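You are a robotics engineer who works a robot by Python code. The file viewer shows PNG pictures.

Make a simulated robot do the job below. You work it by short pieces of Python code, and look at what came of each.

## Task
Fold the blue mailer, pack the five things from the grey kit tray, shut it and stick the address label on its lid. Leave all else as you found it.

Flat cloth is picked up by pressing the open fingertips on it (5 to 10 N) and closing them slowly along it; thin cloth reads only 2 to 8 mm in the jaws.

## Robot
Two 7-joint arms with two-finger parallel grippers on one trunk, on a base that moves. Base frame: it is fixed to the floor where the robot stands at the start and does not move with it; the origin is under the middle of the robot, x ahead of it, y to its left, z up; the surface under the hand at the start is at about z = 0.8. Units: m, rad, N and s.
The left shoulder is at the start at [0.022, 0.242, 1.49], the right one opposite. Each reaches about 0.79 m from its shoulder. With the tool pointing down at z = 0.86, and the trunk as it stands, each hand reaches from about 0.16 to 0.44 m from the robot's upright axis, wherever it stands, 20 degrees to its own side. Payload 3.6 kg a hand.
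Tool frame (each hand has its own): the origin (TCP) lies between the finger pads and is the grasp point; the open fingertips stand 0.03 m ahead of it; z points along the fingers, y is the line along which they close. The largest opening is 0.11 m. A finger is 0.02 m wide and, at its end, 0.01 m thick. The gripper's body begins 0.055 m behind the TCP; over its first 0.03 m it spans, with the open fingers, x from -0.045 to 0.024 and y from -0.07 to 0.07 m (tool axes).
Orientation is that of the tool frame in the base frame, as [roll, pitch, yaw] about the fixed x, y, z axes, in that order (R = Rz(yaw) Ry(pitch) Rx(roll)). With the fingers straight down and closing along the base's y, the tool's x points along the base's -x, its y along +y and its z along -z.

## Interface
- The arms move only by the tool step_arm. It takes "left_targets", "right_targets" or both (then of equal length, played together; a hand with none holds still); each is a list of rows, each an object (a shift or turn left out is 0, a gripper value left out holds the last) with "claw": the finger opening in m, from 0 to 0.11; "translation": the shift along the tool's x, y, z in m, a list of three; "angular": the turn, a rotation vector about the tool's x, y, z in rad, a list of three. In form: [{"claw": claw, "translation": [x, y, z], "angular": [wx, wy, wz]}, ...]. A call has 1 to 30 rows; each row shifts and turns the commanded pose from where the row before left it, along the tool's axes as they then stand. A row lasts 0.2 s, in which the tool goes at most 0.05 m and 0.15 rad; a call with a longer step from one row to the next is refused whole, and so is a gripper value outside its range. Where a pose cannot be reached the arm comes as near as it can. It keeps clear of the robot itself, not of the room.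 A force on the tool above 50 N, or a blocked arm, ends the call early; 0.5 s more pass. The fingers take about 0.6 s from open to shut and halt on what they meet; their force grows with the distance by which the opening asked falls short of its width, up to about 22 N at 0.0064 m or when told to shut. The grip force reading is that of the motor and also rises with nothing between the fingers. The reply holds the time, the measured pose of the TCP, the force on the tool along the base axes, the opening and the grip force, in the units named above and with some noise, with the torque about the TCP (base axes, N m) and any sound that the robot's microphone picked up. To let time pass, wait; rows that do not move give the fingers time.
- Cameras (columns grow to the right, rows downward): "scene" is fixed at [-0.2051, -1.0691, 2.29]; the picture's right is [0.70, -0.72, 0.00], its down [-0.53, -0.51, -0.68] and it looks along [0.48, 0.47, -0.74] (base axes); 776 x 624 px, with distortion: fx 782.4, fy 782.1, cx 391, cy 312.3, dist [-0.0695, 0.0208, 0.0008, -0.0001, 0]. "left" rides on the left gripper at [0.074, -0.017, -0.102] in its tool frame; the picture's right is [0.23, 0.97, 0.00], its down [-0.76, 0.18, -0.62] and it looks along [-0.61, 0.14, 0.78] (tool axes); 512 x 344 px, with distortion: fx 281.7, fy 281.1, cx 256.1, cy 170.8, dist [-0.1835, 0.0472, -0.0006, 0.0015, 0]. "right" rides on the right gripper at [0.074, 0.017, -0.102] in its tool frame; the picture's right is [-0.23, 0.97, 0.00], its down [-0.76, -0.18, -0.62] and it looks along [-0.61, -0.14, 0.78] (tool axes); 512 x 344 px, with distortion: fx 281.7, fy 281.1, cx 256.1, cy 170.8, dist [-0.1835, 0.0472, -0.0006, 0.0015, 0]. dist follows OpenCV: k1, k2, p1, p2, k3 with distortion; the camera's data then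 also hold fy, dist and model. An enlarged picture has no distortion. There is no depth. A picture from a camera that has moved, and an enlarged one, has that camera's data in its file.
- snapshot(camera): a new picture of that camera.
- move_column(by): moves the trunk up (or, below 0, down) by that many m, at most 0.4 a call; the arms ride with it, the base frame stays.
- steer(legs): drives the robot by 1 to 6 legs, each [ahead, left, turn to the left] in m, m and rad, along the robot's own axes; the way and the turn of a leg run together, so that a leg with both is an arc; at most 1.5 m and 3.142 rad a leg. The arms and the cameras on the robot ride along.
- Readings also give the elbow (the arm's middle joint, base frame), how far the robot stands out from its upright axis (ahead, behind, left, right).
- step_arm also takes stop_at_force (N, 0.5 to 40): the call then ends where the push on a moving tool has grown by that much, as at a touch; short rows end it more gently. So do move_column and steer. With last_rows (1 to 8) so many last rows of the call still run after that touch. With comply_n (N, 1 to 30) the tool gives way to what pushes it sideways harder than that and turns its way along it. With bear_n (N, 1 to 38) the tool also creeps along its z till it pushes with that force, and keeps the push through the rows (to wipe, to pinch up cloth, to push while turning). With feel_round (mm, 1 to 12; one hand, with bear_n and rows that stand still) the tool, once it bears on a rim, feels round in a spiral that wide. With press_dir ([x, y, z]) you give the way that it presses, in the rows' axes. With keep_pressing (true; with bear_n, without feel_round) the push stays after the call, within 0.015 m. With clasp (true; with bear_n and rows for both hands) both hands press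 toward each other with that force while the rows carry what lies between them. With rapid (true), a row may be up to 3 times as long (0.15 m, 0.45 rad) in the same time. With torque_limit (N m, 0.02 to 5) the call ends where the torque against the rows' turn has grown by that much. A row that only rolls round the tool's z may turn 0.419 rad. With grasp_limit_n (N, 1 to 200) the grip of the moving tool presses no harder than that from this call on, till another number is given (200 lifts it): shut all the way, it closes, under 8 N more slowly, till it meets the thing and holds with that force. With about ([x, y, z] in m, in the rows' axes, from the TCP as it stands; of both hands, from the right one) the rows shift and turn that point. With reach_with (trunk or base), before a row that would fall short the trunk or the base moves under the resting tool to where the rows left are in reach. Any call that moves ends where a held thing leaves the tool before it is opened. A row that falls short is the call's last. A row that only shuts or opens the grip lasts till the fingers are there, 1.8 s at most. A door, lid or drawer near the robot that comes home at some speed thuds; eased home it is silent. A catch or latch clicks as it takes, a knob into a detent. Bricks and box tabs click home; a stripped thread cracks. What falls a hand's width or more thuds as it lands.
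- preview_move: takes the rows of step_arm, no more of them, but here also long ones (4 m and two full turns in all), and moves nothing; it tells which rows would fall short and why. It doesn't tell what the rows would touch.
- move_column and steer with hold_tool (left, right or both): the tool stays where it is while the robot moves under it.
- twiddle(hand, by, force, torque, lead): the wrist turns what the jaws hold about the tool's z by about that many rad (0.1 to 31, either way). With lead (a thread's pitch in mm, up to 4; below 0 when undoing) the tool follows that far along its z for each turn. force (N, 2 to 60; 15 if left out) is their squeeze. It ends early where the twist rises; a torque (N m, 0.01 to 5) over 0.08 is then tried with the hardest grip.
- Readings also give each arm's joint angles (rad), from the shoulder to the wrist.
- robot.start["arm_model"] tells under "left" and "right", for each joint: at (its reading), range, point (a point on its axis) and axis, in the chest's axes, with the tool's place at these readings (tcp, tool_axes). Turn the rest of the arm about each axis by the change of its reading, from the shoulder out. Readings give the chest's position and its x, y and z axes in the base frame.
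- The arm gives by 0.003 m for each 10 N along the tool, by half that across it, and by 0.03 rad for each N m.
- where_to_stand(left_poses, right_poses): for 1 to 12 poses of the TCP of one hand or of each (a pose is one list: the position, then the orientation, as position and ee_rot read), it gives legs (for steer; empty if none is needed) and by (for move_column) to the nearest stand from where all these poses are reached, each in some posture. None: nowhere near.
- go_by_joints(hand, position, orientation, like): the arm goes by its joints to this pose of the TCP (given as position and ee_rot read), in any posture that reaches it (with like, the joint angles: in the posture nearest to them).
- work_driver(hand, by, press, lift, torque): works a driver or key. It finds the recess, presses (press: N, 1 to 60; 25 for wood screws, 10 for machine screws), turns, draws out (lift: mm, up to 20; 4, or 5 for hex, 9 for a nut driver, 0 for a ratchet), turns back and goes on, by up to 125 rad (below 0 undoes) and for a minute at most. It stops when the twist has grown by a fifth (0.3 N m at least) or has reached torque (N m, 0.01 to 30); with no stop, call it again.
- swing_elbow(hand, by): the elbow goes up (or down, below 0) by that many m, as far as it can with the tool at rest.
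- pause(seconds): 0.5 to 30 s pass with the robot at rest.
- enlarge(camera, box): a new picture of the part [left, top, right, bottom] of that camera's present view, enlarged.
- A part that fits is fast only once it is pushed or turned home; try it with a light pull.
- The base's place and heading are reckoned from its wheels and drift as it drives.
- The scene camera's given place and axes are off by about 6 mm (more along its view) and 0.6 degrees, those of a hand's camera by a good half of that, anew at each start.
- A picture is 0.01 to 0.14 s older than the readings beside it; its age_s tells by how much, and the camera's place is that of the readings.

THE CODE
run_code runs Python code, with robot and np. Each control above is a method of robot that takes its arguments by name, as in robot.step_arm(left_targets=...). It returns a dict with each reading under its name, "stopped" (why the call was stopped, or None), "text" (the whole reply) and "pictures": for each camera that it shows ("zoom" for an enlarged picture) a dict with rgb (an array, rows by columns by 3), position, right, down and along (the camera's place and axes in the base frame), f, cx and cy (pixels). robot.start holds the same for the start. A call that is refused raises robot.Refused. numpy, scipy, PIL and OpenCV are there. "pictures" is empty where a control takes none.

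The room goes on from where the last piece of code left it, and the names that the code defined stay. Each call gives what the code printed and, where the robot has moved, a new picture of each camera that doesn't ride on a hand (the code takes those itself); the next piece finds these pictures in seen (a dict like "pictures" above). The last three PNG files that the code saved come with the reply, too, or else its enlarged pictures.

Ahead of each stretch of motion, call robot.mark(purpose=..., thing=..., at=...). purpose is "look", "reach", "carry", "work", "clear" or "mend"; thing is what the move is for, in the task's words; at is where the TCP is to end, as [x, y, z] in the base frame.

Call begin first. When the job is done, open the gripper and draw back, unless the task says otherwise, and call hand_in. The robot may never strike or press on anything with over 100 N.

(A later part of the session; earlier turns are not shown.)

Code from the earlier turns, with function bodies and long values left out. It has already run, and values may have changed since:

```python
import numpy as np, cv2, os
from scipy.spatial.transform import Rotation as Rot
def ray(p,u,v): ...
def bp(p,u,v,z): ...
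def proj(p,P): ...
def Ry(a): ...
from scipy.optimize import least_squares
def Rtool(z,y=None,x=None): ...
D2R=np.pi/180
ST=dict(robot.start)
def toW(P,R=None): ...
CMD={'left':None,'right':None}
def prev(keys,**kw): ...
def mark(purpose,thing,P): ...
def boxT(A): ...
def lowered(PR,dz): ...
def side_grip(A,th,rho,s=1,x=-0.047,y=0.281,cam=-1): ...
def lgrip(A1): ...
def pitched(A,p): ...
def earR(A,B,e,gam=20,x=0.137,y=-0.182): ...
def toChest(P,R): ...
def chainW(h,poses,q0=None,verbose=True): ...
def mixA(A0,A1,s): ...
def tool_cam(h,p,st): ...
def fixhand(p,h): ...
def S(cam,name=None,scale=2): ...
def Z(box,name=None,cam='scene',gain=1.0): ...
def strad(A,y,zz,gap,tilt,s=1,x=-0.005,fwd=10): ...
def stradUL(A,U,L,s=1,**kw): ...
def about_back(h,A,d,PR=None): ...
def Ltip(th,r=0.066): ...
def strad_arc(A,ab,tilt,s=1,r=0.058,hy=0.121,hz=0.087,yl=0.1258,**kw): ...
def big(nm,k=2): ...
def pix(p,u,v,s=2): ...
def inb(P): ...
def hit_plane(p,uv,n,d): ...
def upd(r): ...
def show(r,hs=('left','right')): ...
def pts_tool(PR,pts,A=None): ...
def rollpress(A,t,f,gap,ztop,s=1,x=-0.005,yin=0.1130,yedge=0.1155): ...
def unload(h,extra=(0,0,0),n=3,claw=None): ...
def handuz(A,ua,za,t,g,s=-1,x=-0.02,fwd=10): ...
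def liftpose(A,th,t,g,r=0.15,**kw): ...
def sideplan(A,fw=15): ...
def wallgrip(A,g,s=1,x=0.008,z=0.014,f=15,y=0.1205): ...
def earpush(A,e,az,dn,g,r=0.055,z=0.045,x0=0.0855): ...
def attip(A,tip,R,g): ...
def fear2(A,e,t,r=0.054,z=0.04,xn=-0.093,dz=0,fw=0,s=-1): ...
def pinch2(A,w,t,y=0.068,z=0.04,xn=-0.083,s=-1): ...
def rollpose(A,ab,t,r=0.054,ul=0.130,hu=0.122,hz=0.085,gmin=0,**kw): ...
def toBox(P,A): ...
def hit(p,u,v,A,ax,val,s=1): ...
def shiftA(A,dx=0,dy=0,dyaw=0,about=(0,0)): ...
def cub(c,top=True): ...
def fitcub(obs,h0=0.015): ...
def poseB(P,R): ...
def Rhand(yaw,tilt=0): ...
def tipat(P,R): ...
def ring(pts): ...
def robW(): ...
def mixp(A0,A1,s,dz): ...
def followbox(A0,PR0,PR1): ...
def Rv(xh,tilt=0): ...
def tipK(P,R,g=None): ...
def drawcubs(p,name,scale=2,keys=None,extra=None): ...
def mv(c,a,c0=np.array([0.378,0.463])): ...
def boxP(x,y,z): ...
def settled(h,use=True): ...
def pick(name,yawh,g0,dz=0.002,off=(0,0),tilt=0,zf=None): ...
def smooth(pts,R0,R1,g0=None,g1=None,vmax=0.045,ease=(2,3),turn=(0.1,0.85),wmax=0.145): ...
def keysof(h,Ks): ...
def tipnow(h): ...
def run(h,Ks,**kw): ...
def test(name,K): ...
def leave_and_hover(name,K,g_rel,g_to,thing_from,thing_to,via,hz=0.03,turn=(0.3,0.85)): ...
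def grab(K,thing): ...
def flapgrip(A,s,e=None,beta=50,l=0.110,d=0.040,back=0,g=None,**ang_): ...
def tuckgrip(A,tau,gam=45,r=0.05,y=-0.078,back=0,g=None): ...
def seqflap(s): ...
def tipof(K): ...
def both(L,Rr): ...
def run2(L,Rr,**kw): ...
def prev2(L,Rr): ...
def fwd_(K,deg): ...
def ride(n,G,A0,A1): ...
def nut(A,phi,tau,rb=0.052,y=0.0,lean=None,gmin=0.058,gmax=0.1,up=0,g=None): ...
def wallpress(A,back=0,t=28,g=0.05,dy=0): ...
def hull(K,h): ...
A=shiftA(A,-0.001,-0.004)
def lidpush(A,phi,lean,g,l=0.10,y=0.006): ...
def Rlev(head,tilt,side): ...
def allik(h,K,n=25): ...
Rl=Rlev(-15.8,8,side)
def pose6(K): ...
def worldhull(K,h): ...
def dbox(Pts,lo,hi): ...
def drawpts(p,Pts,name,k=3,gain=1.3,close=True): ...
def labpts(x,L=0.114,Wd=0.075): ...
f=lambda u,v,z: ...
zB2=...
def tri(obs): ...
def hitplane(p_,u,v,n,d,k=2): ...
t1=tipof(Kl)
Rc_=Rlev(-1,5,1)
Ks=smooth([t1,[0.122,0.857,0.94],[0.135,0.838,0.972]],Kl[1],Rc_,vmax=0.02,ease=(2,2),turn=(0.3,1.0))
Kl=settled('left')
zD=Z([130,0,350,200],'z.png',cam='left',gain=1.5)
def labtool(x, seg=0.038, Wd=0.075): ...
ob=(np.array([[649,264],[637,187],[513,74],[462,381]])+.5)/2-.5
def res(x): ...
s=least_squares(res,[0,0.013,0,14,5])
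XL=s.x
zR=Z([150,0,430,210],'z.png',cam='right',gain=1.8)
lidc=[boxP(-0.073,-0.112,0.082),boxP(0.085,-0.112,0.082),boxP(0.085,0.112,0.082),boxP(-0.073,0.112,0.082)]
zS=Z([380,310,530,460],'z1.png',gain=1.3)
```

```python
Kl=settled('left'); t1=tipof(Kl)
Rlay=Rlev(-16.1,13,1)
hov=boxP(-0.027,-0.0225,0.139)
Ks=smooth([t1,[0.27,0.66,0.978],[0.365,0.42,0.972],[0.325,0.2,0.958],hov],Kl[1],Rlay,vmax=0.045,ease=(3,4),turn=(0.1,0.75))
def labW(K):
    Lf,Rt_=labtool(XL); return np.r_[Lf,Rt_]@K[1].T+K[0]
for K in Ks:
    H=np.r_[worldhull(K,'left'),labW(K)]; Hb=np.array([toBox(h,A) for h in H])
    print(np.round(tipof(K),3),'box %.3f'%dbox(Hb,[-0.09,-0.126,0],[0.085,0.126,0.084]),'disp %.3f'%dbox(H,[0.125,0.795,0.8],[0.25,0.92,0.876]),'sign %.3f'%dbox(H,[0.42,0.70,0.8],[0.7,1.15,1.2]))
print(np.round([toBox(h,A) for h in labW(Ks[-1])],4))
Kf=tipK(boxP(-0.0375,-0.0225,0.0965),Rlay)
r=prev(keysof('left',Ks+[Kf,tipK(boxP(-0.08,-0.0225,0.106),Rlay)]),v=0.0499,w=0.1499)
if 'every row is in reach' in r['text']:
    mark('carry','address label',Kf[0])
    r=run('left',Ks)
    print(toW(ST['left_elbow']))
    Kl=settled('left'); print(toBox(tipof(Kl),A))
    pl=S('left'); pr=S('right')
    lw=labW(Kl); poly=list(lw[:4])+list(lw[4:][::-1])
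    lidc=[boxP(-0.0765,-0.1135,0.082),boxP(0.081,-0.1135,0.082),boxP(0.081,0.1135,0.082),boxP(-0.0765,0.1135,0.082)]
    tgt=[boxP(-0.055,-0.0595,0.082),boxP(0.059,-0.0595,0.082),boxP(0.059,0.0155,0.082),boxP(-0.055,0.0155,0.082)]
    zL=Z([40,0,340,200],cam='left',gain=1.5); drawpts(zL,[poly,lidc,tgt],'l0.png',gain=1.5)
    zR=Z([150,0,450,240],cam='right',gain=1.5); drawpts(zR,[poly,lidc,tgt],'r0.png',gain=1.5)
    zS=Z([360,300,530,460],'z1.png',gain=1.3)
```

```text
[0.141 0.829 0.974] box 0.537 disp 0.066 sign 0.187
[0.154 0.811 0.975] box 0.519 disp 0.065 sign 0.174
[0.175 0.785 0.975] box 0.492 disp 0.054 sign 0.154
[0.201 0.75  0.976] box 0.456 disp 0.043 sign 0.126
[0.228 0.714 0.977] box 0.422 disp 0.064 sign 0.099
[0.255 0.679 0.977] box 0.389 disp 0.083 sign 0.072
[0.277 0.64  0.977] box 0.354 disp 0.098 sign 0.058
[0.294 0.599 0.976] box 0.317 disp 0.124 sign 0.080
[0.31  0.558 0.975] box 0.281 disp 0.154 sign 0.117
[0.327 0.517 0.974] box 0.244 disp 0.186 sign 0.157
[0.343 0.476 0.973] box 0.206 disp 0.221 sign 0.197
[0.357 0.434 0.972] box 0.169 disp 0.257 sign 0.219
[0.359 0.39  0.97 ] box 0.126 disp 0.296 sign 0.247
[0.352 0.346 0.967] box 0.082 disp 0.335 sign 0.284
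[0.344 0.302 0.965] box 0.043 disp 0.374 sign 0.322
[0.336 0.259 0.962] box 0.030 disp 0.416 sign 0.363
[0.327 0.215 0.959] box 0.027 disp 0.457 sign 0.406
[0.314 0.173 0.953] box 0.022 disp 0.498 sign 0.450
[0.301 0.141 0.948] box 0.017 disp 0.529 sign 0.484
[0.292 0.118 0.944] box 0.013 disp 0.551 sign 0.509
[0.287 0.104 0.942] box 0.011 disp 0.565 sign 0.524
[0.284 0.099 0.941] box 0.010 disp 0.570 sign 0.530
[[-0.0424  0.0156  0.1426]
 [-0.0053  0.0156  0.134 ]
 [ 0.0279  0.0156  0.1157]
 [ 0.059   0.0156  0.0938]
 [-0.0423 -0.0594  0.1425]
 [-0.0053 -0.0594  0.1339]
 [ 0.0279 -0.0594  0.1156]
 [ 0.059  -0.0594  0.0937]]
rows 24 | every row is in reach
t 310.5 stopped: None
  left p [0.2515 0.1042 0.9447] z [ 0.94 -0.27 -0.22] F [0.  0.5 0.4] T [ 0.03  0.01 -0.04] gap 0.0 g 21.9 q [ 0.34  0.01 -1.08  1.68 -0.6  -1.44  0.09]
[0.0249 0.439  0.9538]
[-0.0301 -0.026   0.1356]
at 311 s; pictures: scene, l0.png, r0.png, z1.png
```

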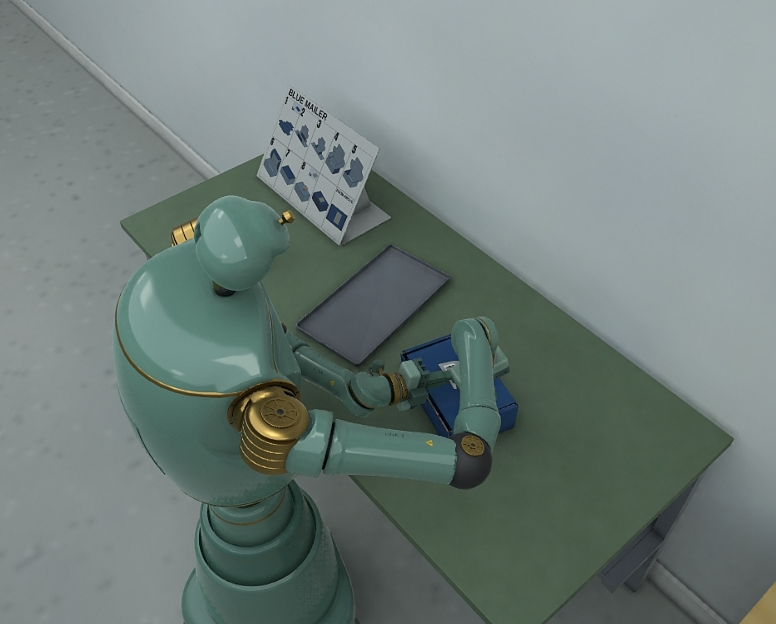

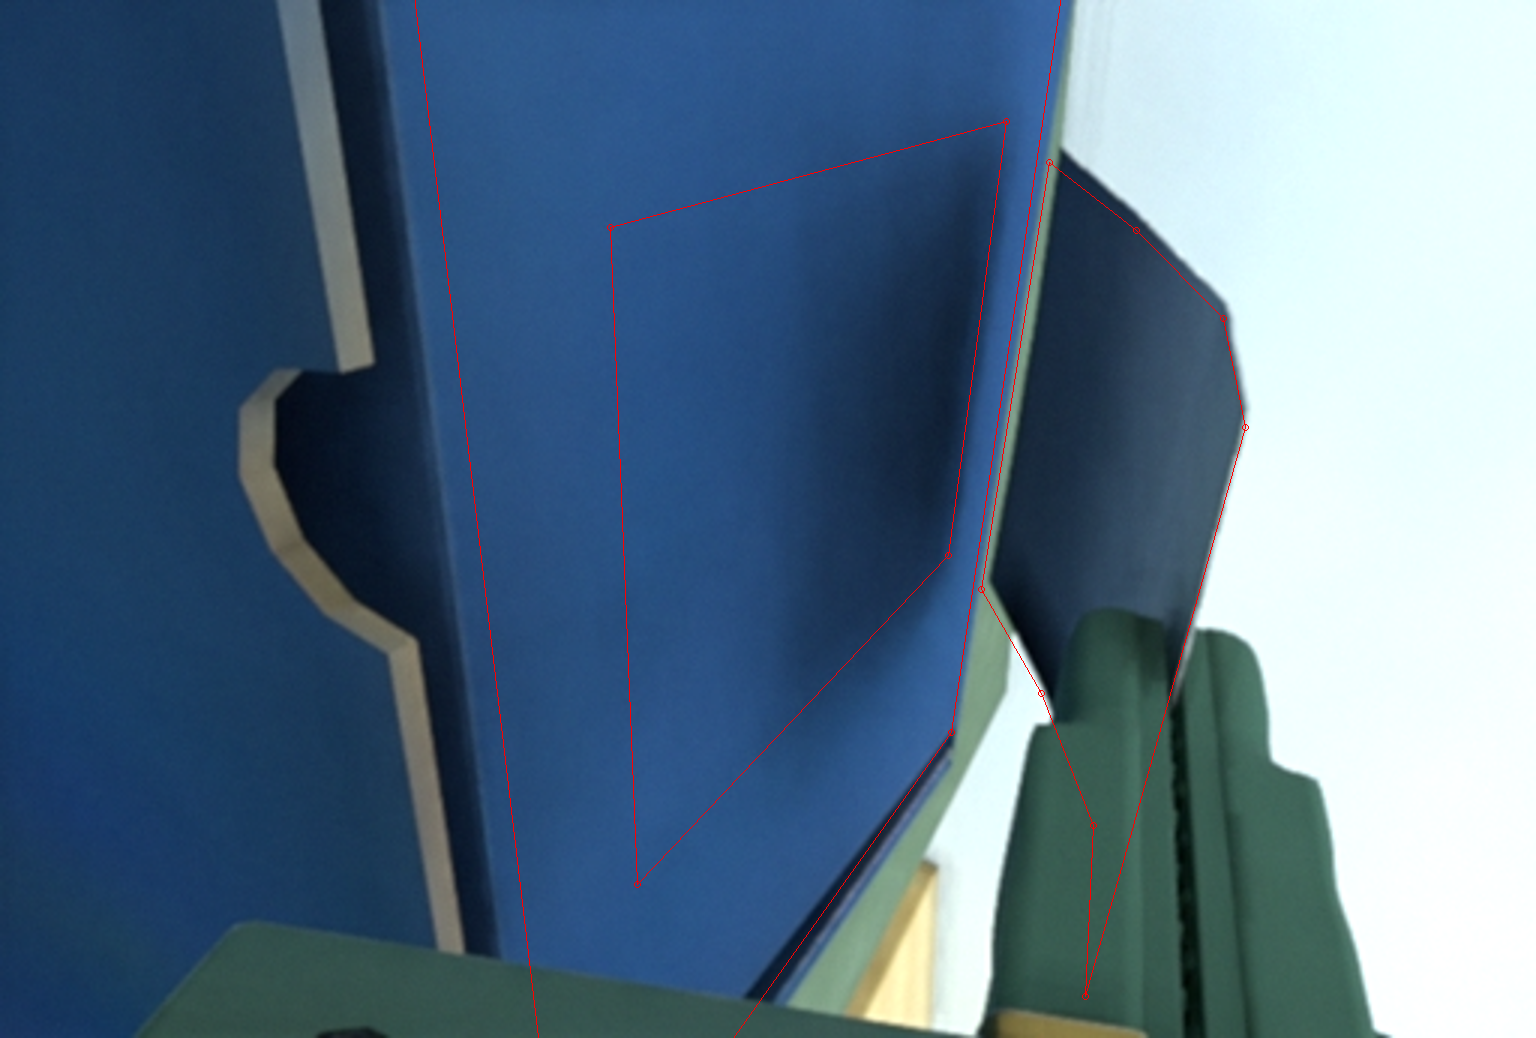

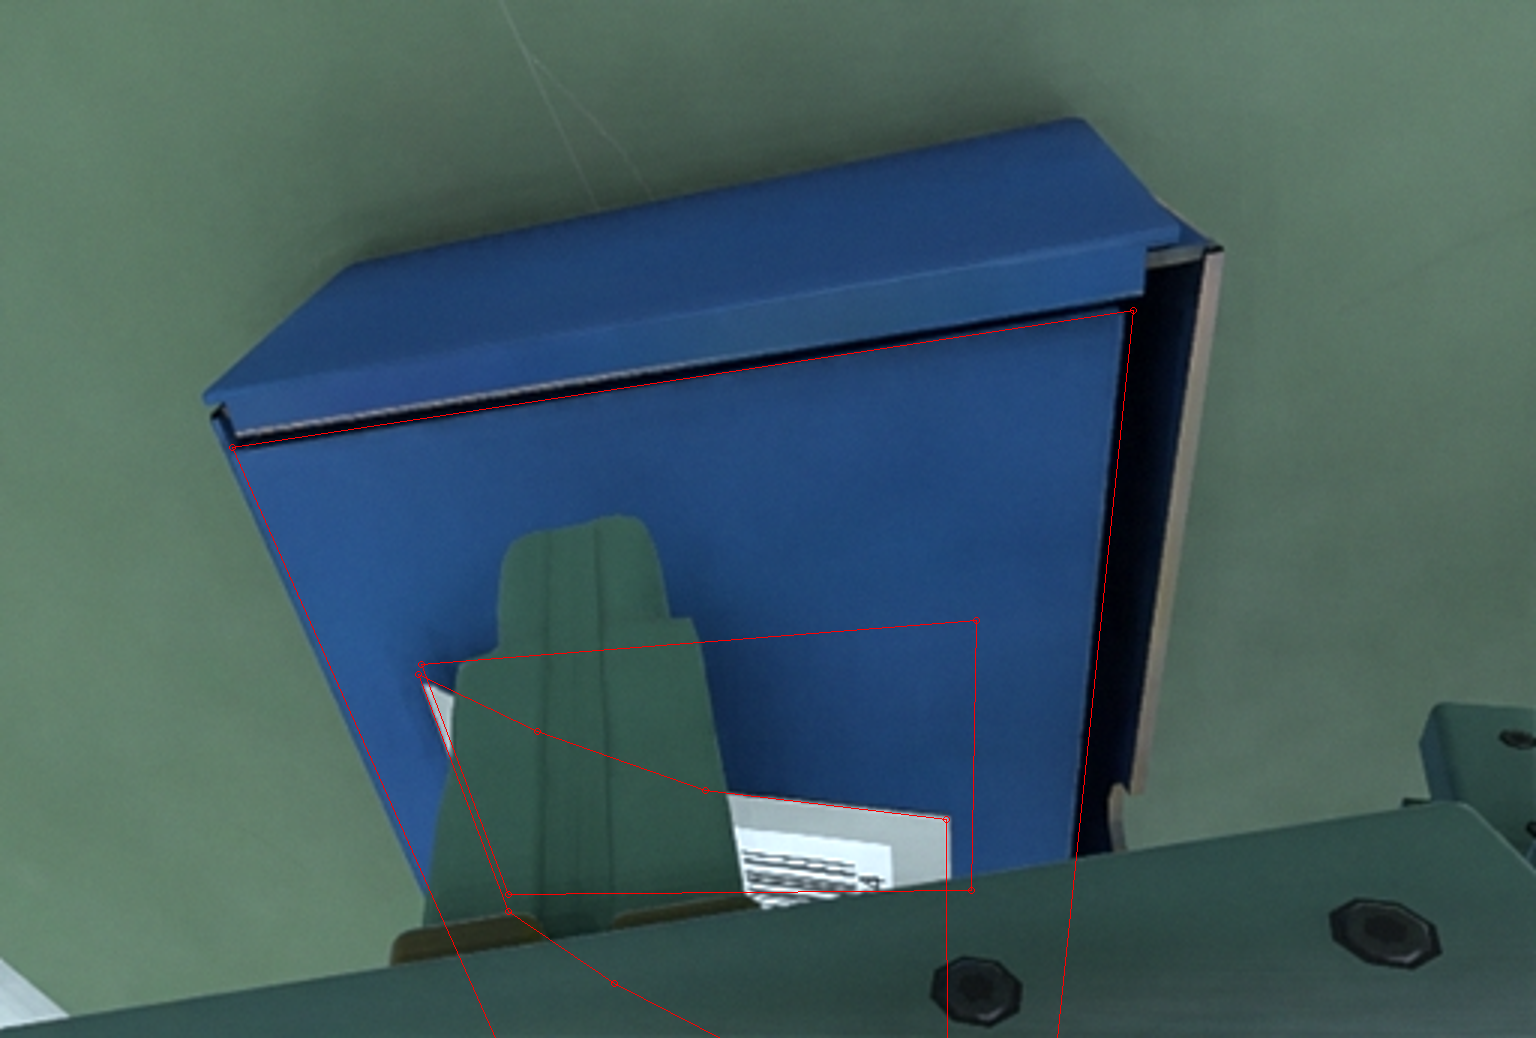

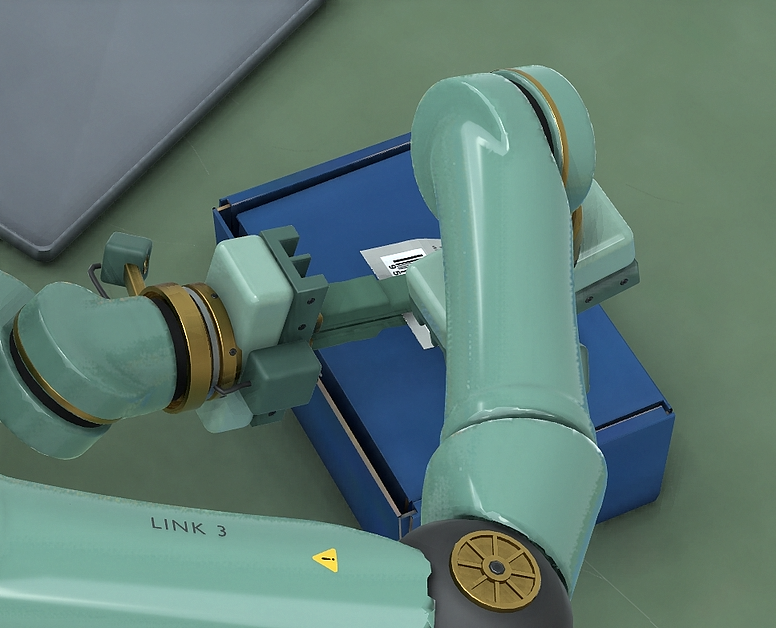

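```python
for i in range(2):
    Kl=settled('left'); print(toBox(tipof(Kl),A), np.round(Rot.from_matrix(Rlay.T@Kl[1]).as_rotvec()/D2R,2))
zL=Z([40,0,340,200],cam='left',gain=1.5); zR=Z([150,0,450,240],cam='right',gain=1.5)
lw=labW(Kl); poly=list(lw[:4])+list(lw[4:][::-1])
drawpts(zL,[poly,lidc,tgt],'l0.png',gain=1.5); drawpts(zR,[poly,lidc,tgt],'r0.png',gain=1.5)
print(toBox(zL['position'],A),toBox(zR['position'],A), toBox(tipof(settled('right')),A))
```

```text
[-0.0301 -0.026   0.1356] [-0.12 -0.03  0.24]
[-0.0301 -0.026   0.1356] [-0.12 -0.03  0.24]
[-0.1624  0.0472  0.1476] [-0.0368 -0.1798  0.2589] [ 0.0015 -0.1065  0.135 ]
at 311 s; pictures: l0.png, r0.png
```

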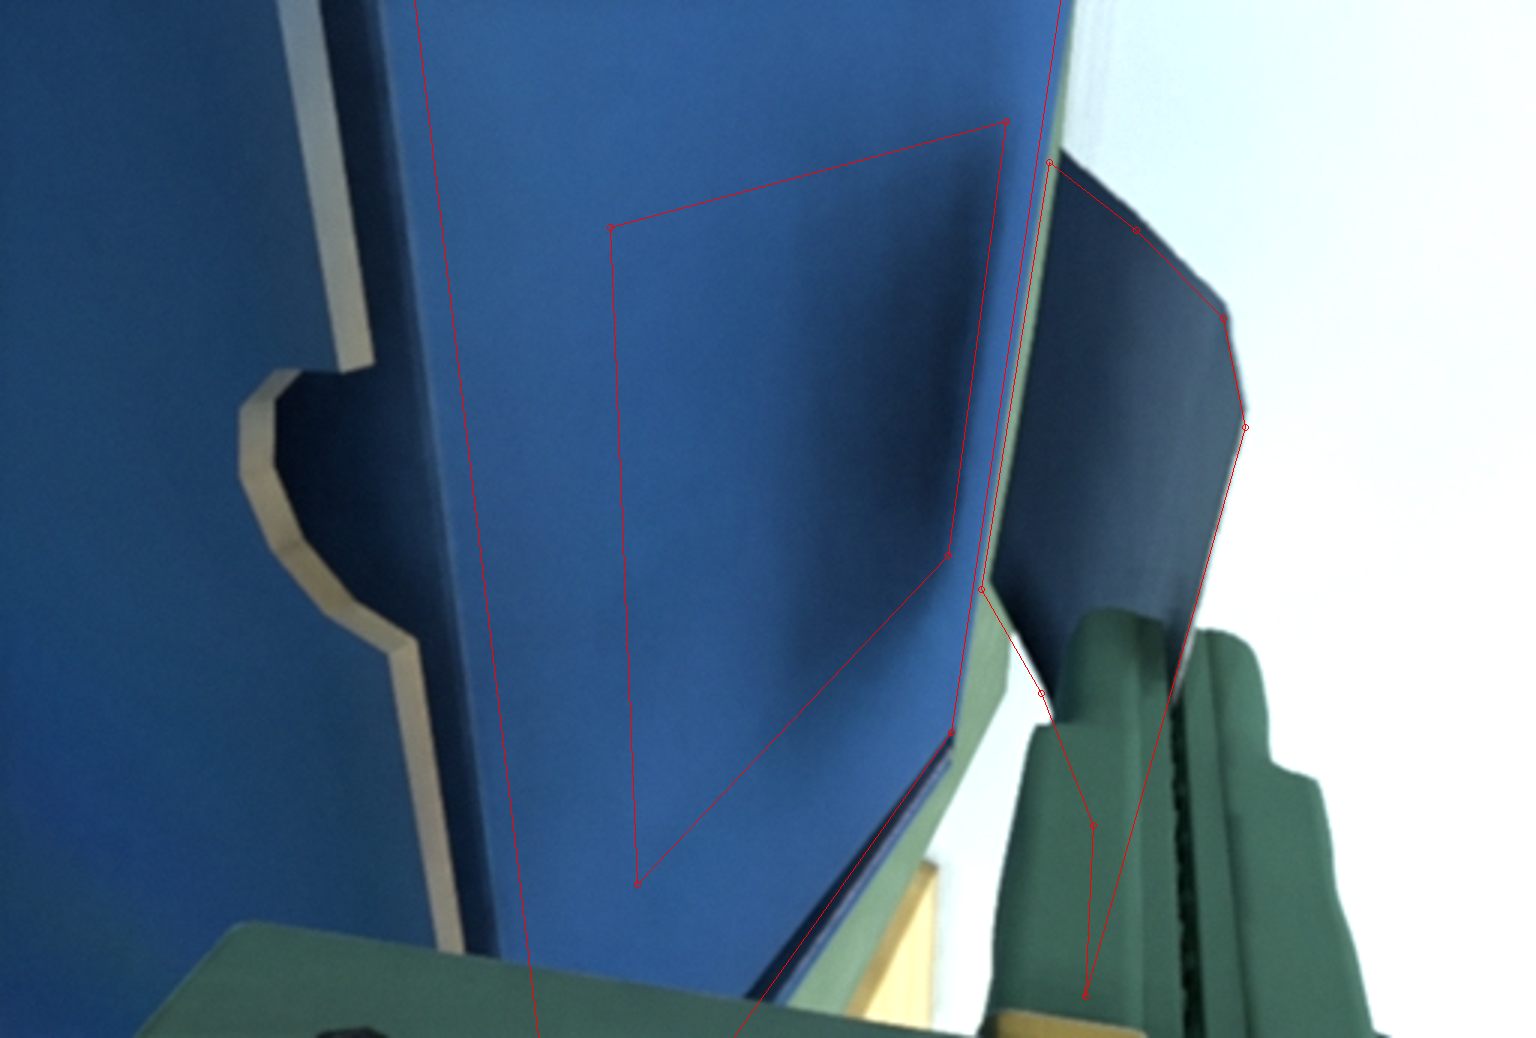

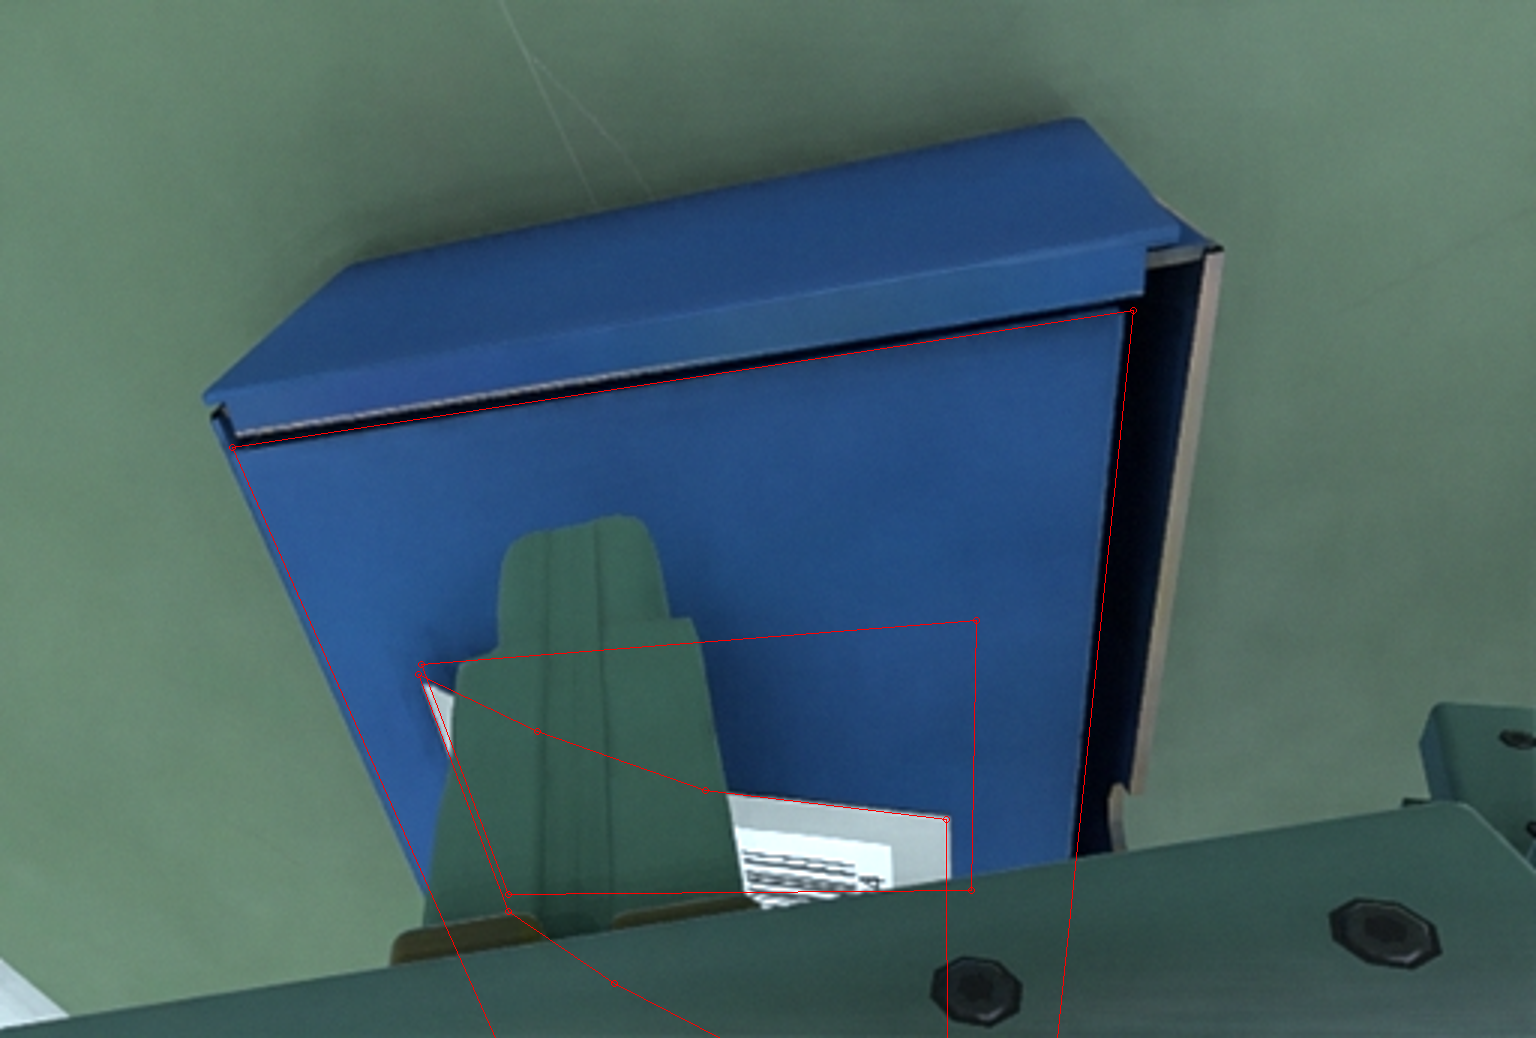

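```python
Kl=settled('left'); Kr=settled('right'); Rb,tb=boxT(A)
yl=-0.0235
L=[tipK(boxP(*p_),Rlay) for p_ in [(-0.0285,-0.0245,0.133),(-0.0275,yl,0.128),(-0.031,yl,0.120),(-0.034,yl,0.111),(-0.036,yl,0.103),(-0.037,yl,0.098),(-0.0375,yl,0.096),(-0.0375,yl,0.096),(-0.0375,yl,0.096)]]
Rpress=Rb@Rtool([np.sin(4*D2R),0,-np.cos(4*D2R)],x=[0,-1,0])
Rr_=smooth([tipof(Kr),boxP(0.034,-0.04,0.118),boxP(0.040,-0.0225,0.094)],Kr[1],Rpress,vmax=0.028,ease=(2,2),turn=(0,0.8))
print(len(Rr_))
Rr_=[Kr]*(len(L)-len(Rr_))+Rr_
for a,b in zip(L,Rr_): print(np.round(toBox(tipof(a),A),3),np.round(toBox(tipof(b),A),3))
r=prev2(L,Rr_)
if 'every row is in reach' in r['text']:
    r=run2(L,Rr_)
    Kl=settled('left'); Kr=settled('right'); print(toBox(tipof(Kl),A),toBox(tipof(Kr),A))
    zL=Z([140,0,400,220],cam='left',gain=1.5); zR=Z([80,0,460,240],cam='right',gain=1.5)
    drawpts(zL,[[t] for t in tgt],'l0.png',gain=1.5); drawpts(zR,[lidc,tgt],'r0.png',gain=1.5)
```

```text
6
[-0.028 -0.024  0.133] [ 0.002 -0.106  0.135]
[-0.027 -0.023  0.128] [ 0.002 -0.106  0.135]
[-0.031 -0.024  0.12 ] [ 0.002 -0.106  0.135]
[-0.034 -0.023  0.111] [ 0.005 -0.099  0.133]
[-0.036 -0.024  0.103] [ 0.013 -0.083  0.129]
[-0.037 -0.024  0.098] [ 0.025 -0.059  0.123]
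[-0.037 -0.023  0.096] [ 0.035 -0.037  0.111]
[-0.037 -0.023  0.096] [ 0.039 -0.026  0.099]
[-0.037 -0.023  0.096] [ 0.04  -0.022  0.094]
rows 9 | every row is in reach
t 312.8 stopped: None
  left p [0.2458 0.1099 0.9064] z [ 0.93 -0.27 -0.23] F [-0.3  0.9  0.1] T [-0.   -0.05  0.01] gap 0.0 g 21.7 q [ 0.32  0.03 -1.12  1.59 -0.66 -1.4   0.21]
  right p [0.347  0.0825 0.9274] z [ 0.07 -0.01 -1.  ] F [ 0.  -0.4 -0.2] T [ 0.   -0.01  0.05] gap 0.0 g 17.2 q [ 1.35  0.08 -1.49  1.01  1.74 -1.69 -0.14]
[-0.0382 -0.0215  0.0964] [ 0.0411 -0.0212  0.0954]
at 313 s; pictures: scene, l0.png, r0.png
```

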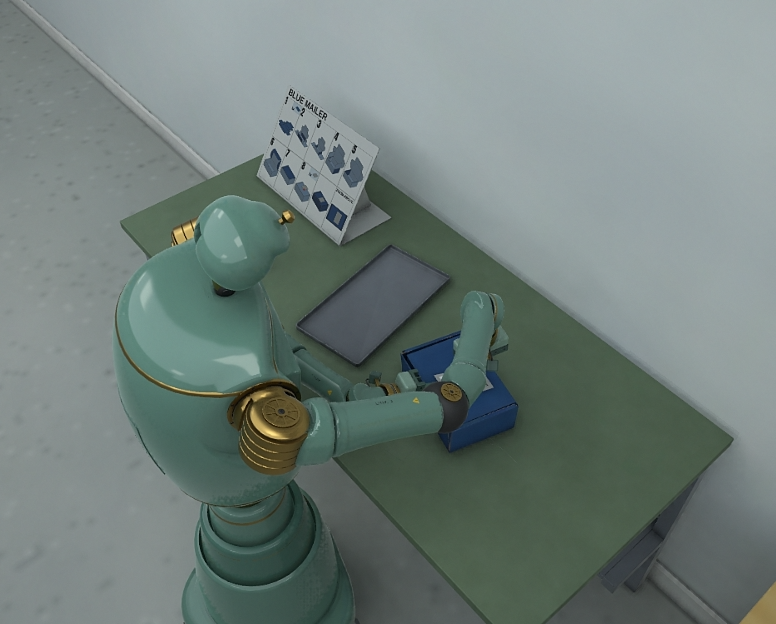

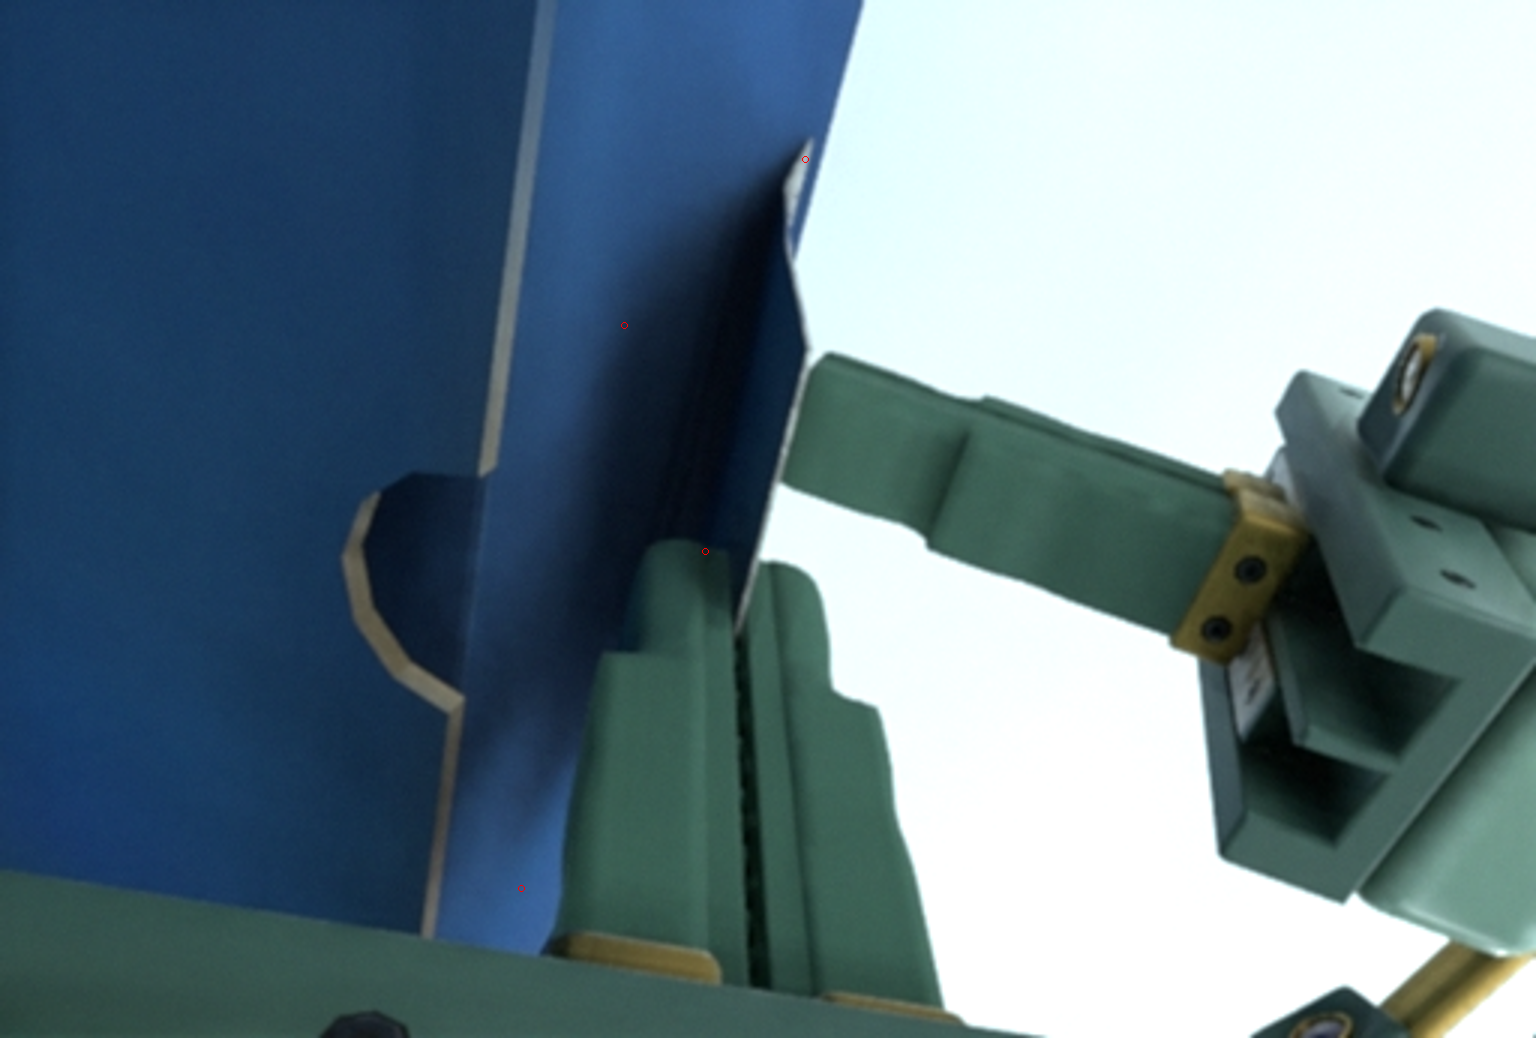

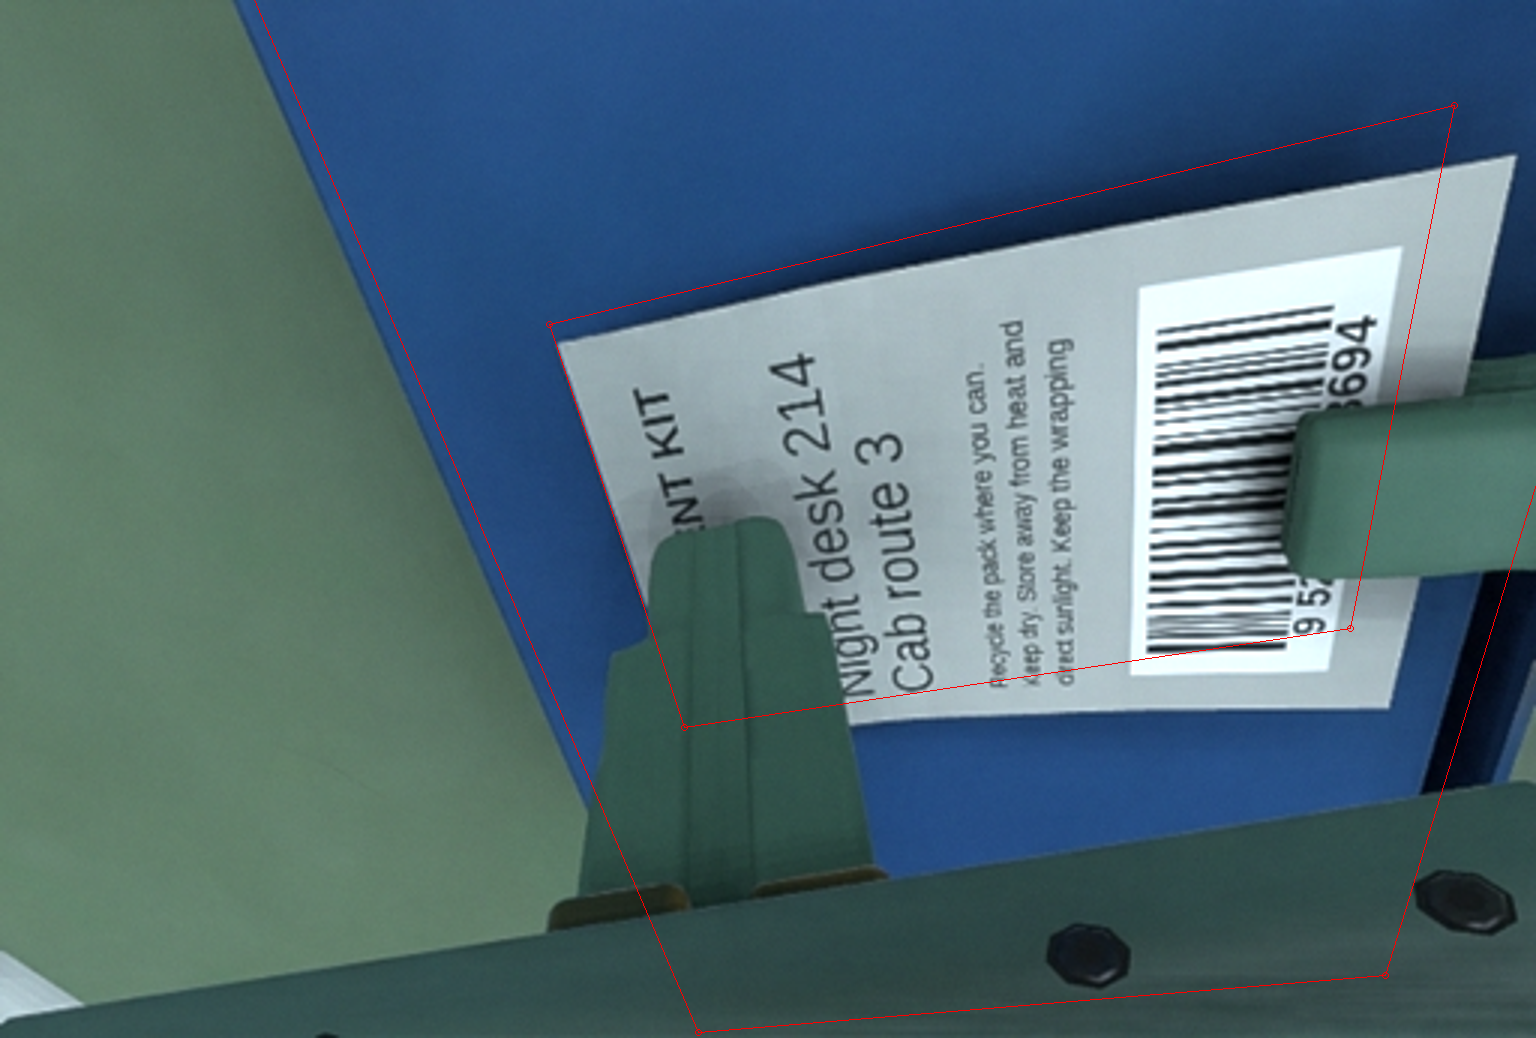

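```python
Kr=settled('right')
mark('work','address label',tipK(boxP(0.041,-0.021,0.083),Rpress)[0])
rows=[{'translation':[0,0,0.005]},{'translation':[0,0,0.004]}]+[{} for _ in range(6)]
r=upd(robot.step_arm(right_targets=rows,bear_n=10,keep_pressing=True)); CMD['right']=None
show(r); print(toBox(tipof(settled('right',use=False)),A))
zL=Z([140,0,400,220],'l0.png',cam='left',gain=1.5); big('l0.png',3); zR=Z([80,0,460,240],cam='right',gain=1.5); drawpts(zR,[lidc,tgt],'r0.png',gain=1.5)
```

```text
t 314.5 stopped: None
  left p [0.2462 0.1099 0.9064] z [ 0.93 -0.27 -0.23] F [ 3.6 -0.8 -0.4] T [-0.02  0.02 -0.01] gap 0.0 g 22.2 q [ 0.33  0.03 -1.12  1.59 -0.66 -1.4   0.21]
  right p [0.3485 0.0821 0.915 ] z [ 0.07 -0.02 -1.  ] F [-3.1 -0.1 11.2] T [-0.05  0.11  0.01] gap 0.0 g 16.9 q [ 1.33  0.06 -1.48  0.97  1.71 -1.66 -0.17]
[ 0.0418 -0.0231  0.0835]
at 315 s; pictures: scene, l0.png, r0.png
```

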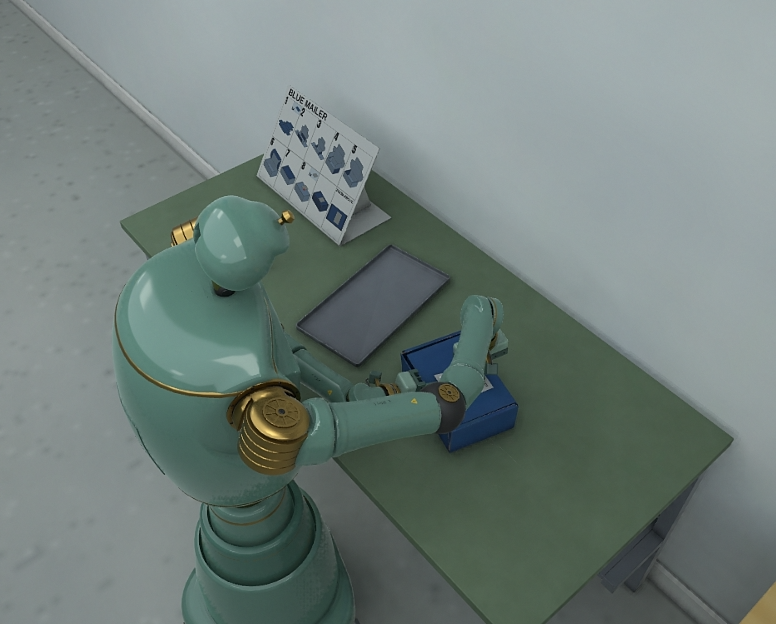

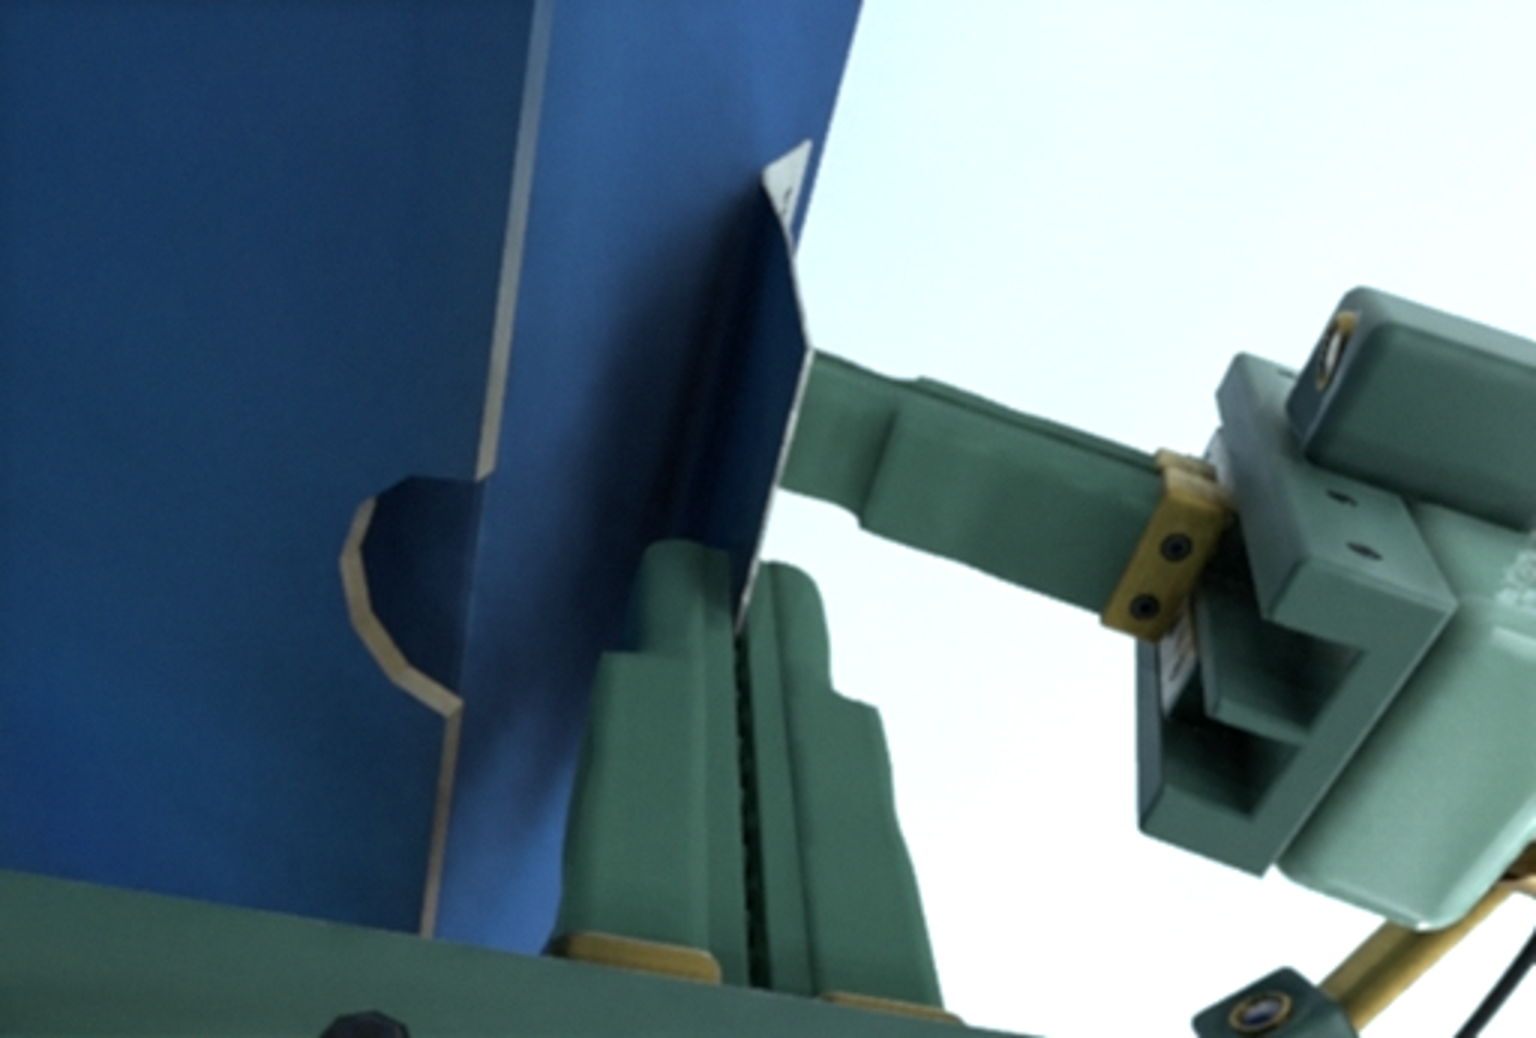

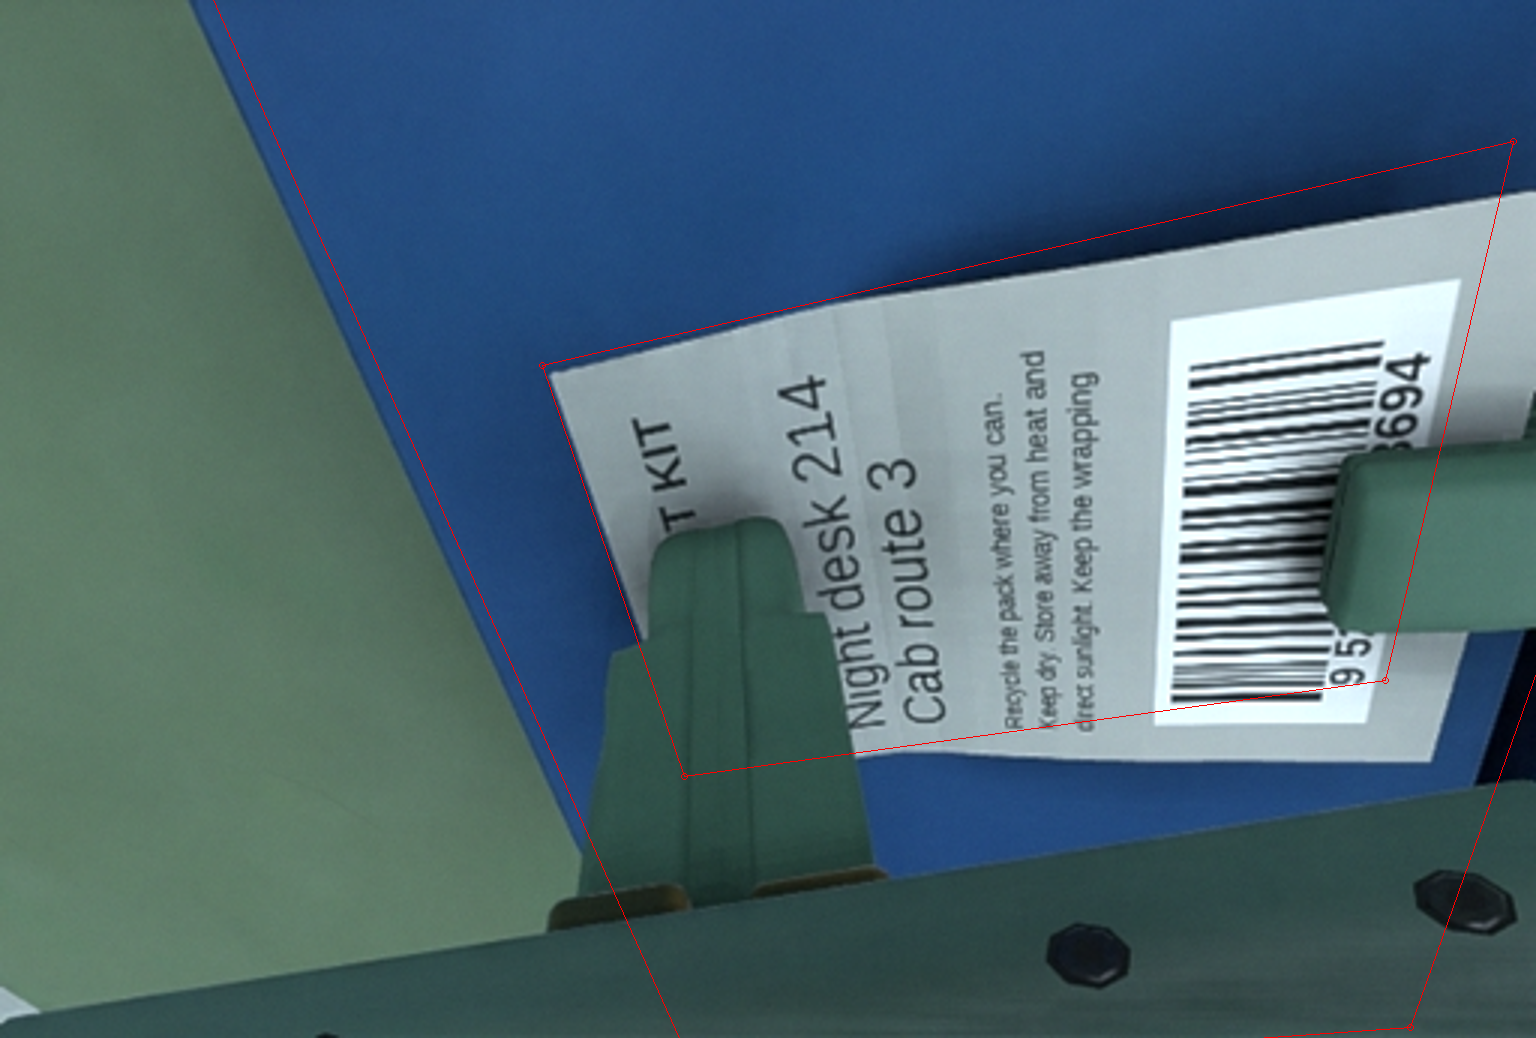

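```python
Kl=settled('left'); t1=tipof(Kl); zt_=Kl[1][:,2]; yt_=Kl[1][:,1]
Ks=[tipK(t1+0.001*yt_,Kl[1],0.004),tipK(t1+0.0015*yt_,Kl[1],0.007),tipK(t1+0.001*yt_-0.004*zt_,Kl[1],0.008),tipK(t1+0.0005*yt_-0.012*zt_,Kl[1],0.008),tipK(t1-0.0005*yt_-0.022*zt_,Kl[1],0.008),tipK(t1-0.0005*yt_-0.034*zt_,Kl[1],0.008),tipK(t1+0.002*yt_-0.046*zt_,Kl[1],0.010),tipK(t1+0.004*yt_-0.051*zt_,Kl[1],0.014)]
r=prev(keysof('left',Ks),v=0.0499,w=0.1499)
if 'every row is in reach' in r['text']:
    mark('clear','address label',Ks[-1][0])
    r=run('left',Ks); show(r,['right'])
    zL=Z([140,0,400,220],'l0.png',cam='left',gain=1.5); big('l0.png',3); zR=Z([120,0,500,240],cam='right',gain=1.5); drawpts(zR,[lidc,tgt],'r0.png',gain=1.5)
```

```text
rows 8 | every row is in reach
t 317.6 stopped: None
  left p [0.1992 0.1245 0.9225] z [ 0.94 -0.27 -0.23] F [0.3 0.6 0.5] T [-0.02 -0.    0.03] gap 0.0135 g 0.0 q [ 0.22  0.05 -1.15  1.74 -0.7  -1.48  0.17]
t 317.6 stopped: None
  right p [0.3487 0.0822 0.915 ] z [ 0.07 -0.02 -1.  ] F [-2.5  0.5  8.6] T [-0.04  0.1   0.01] gap 0.0 g 17.4 q [ 1.33  0.06 -1.48  0.97  1.7  -1.66 -0.17]
at 318 s; pictures: scene, l0.png, r0.png
```

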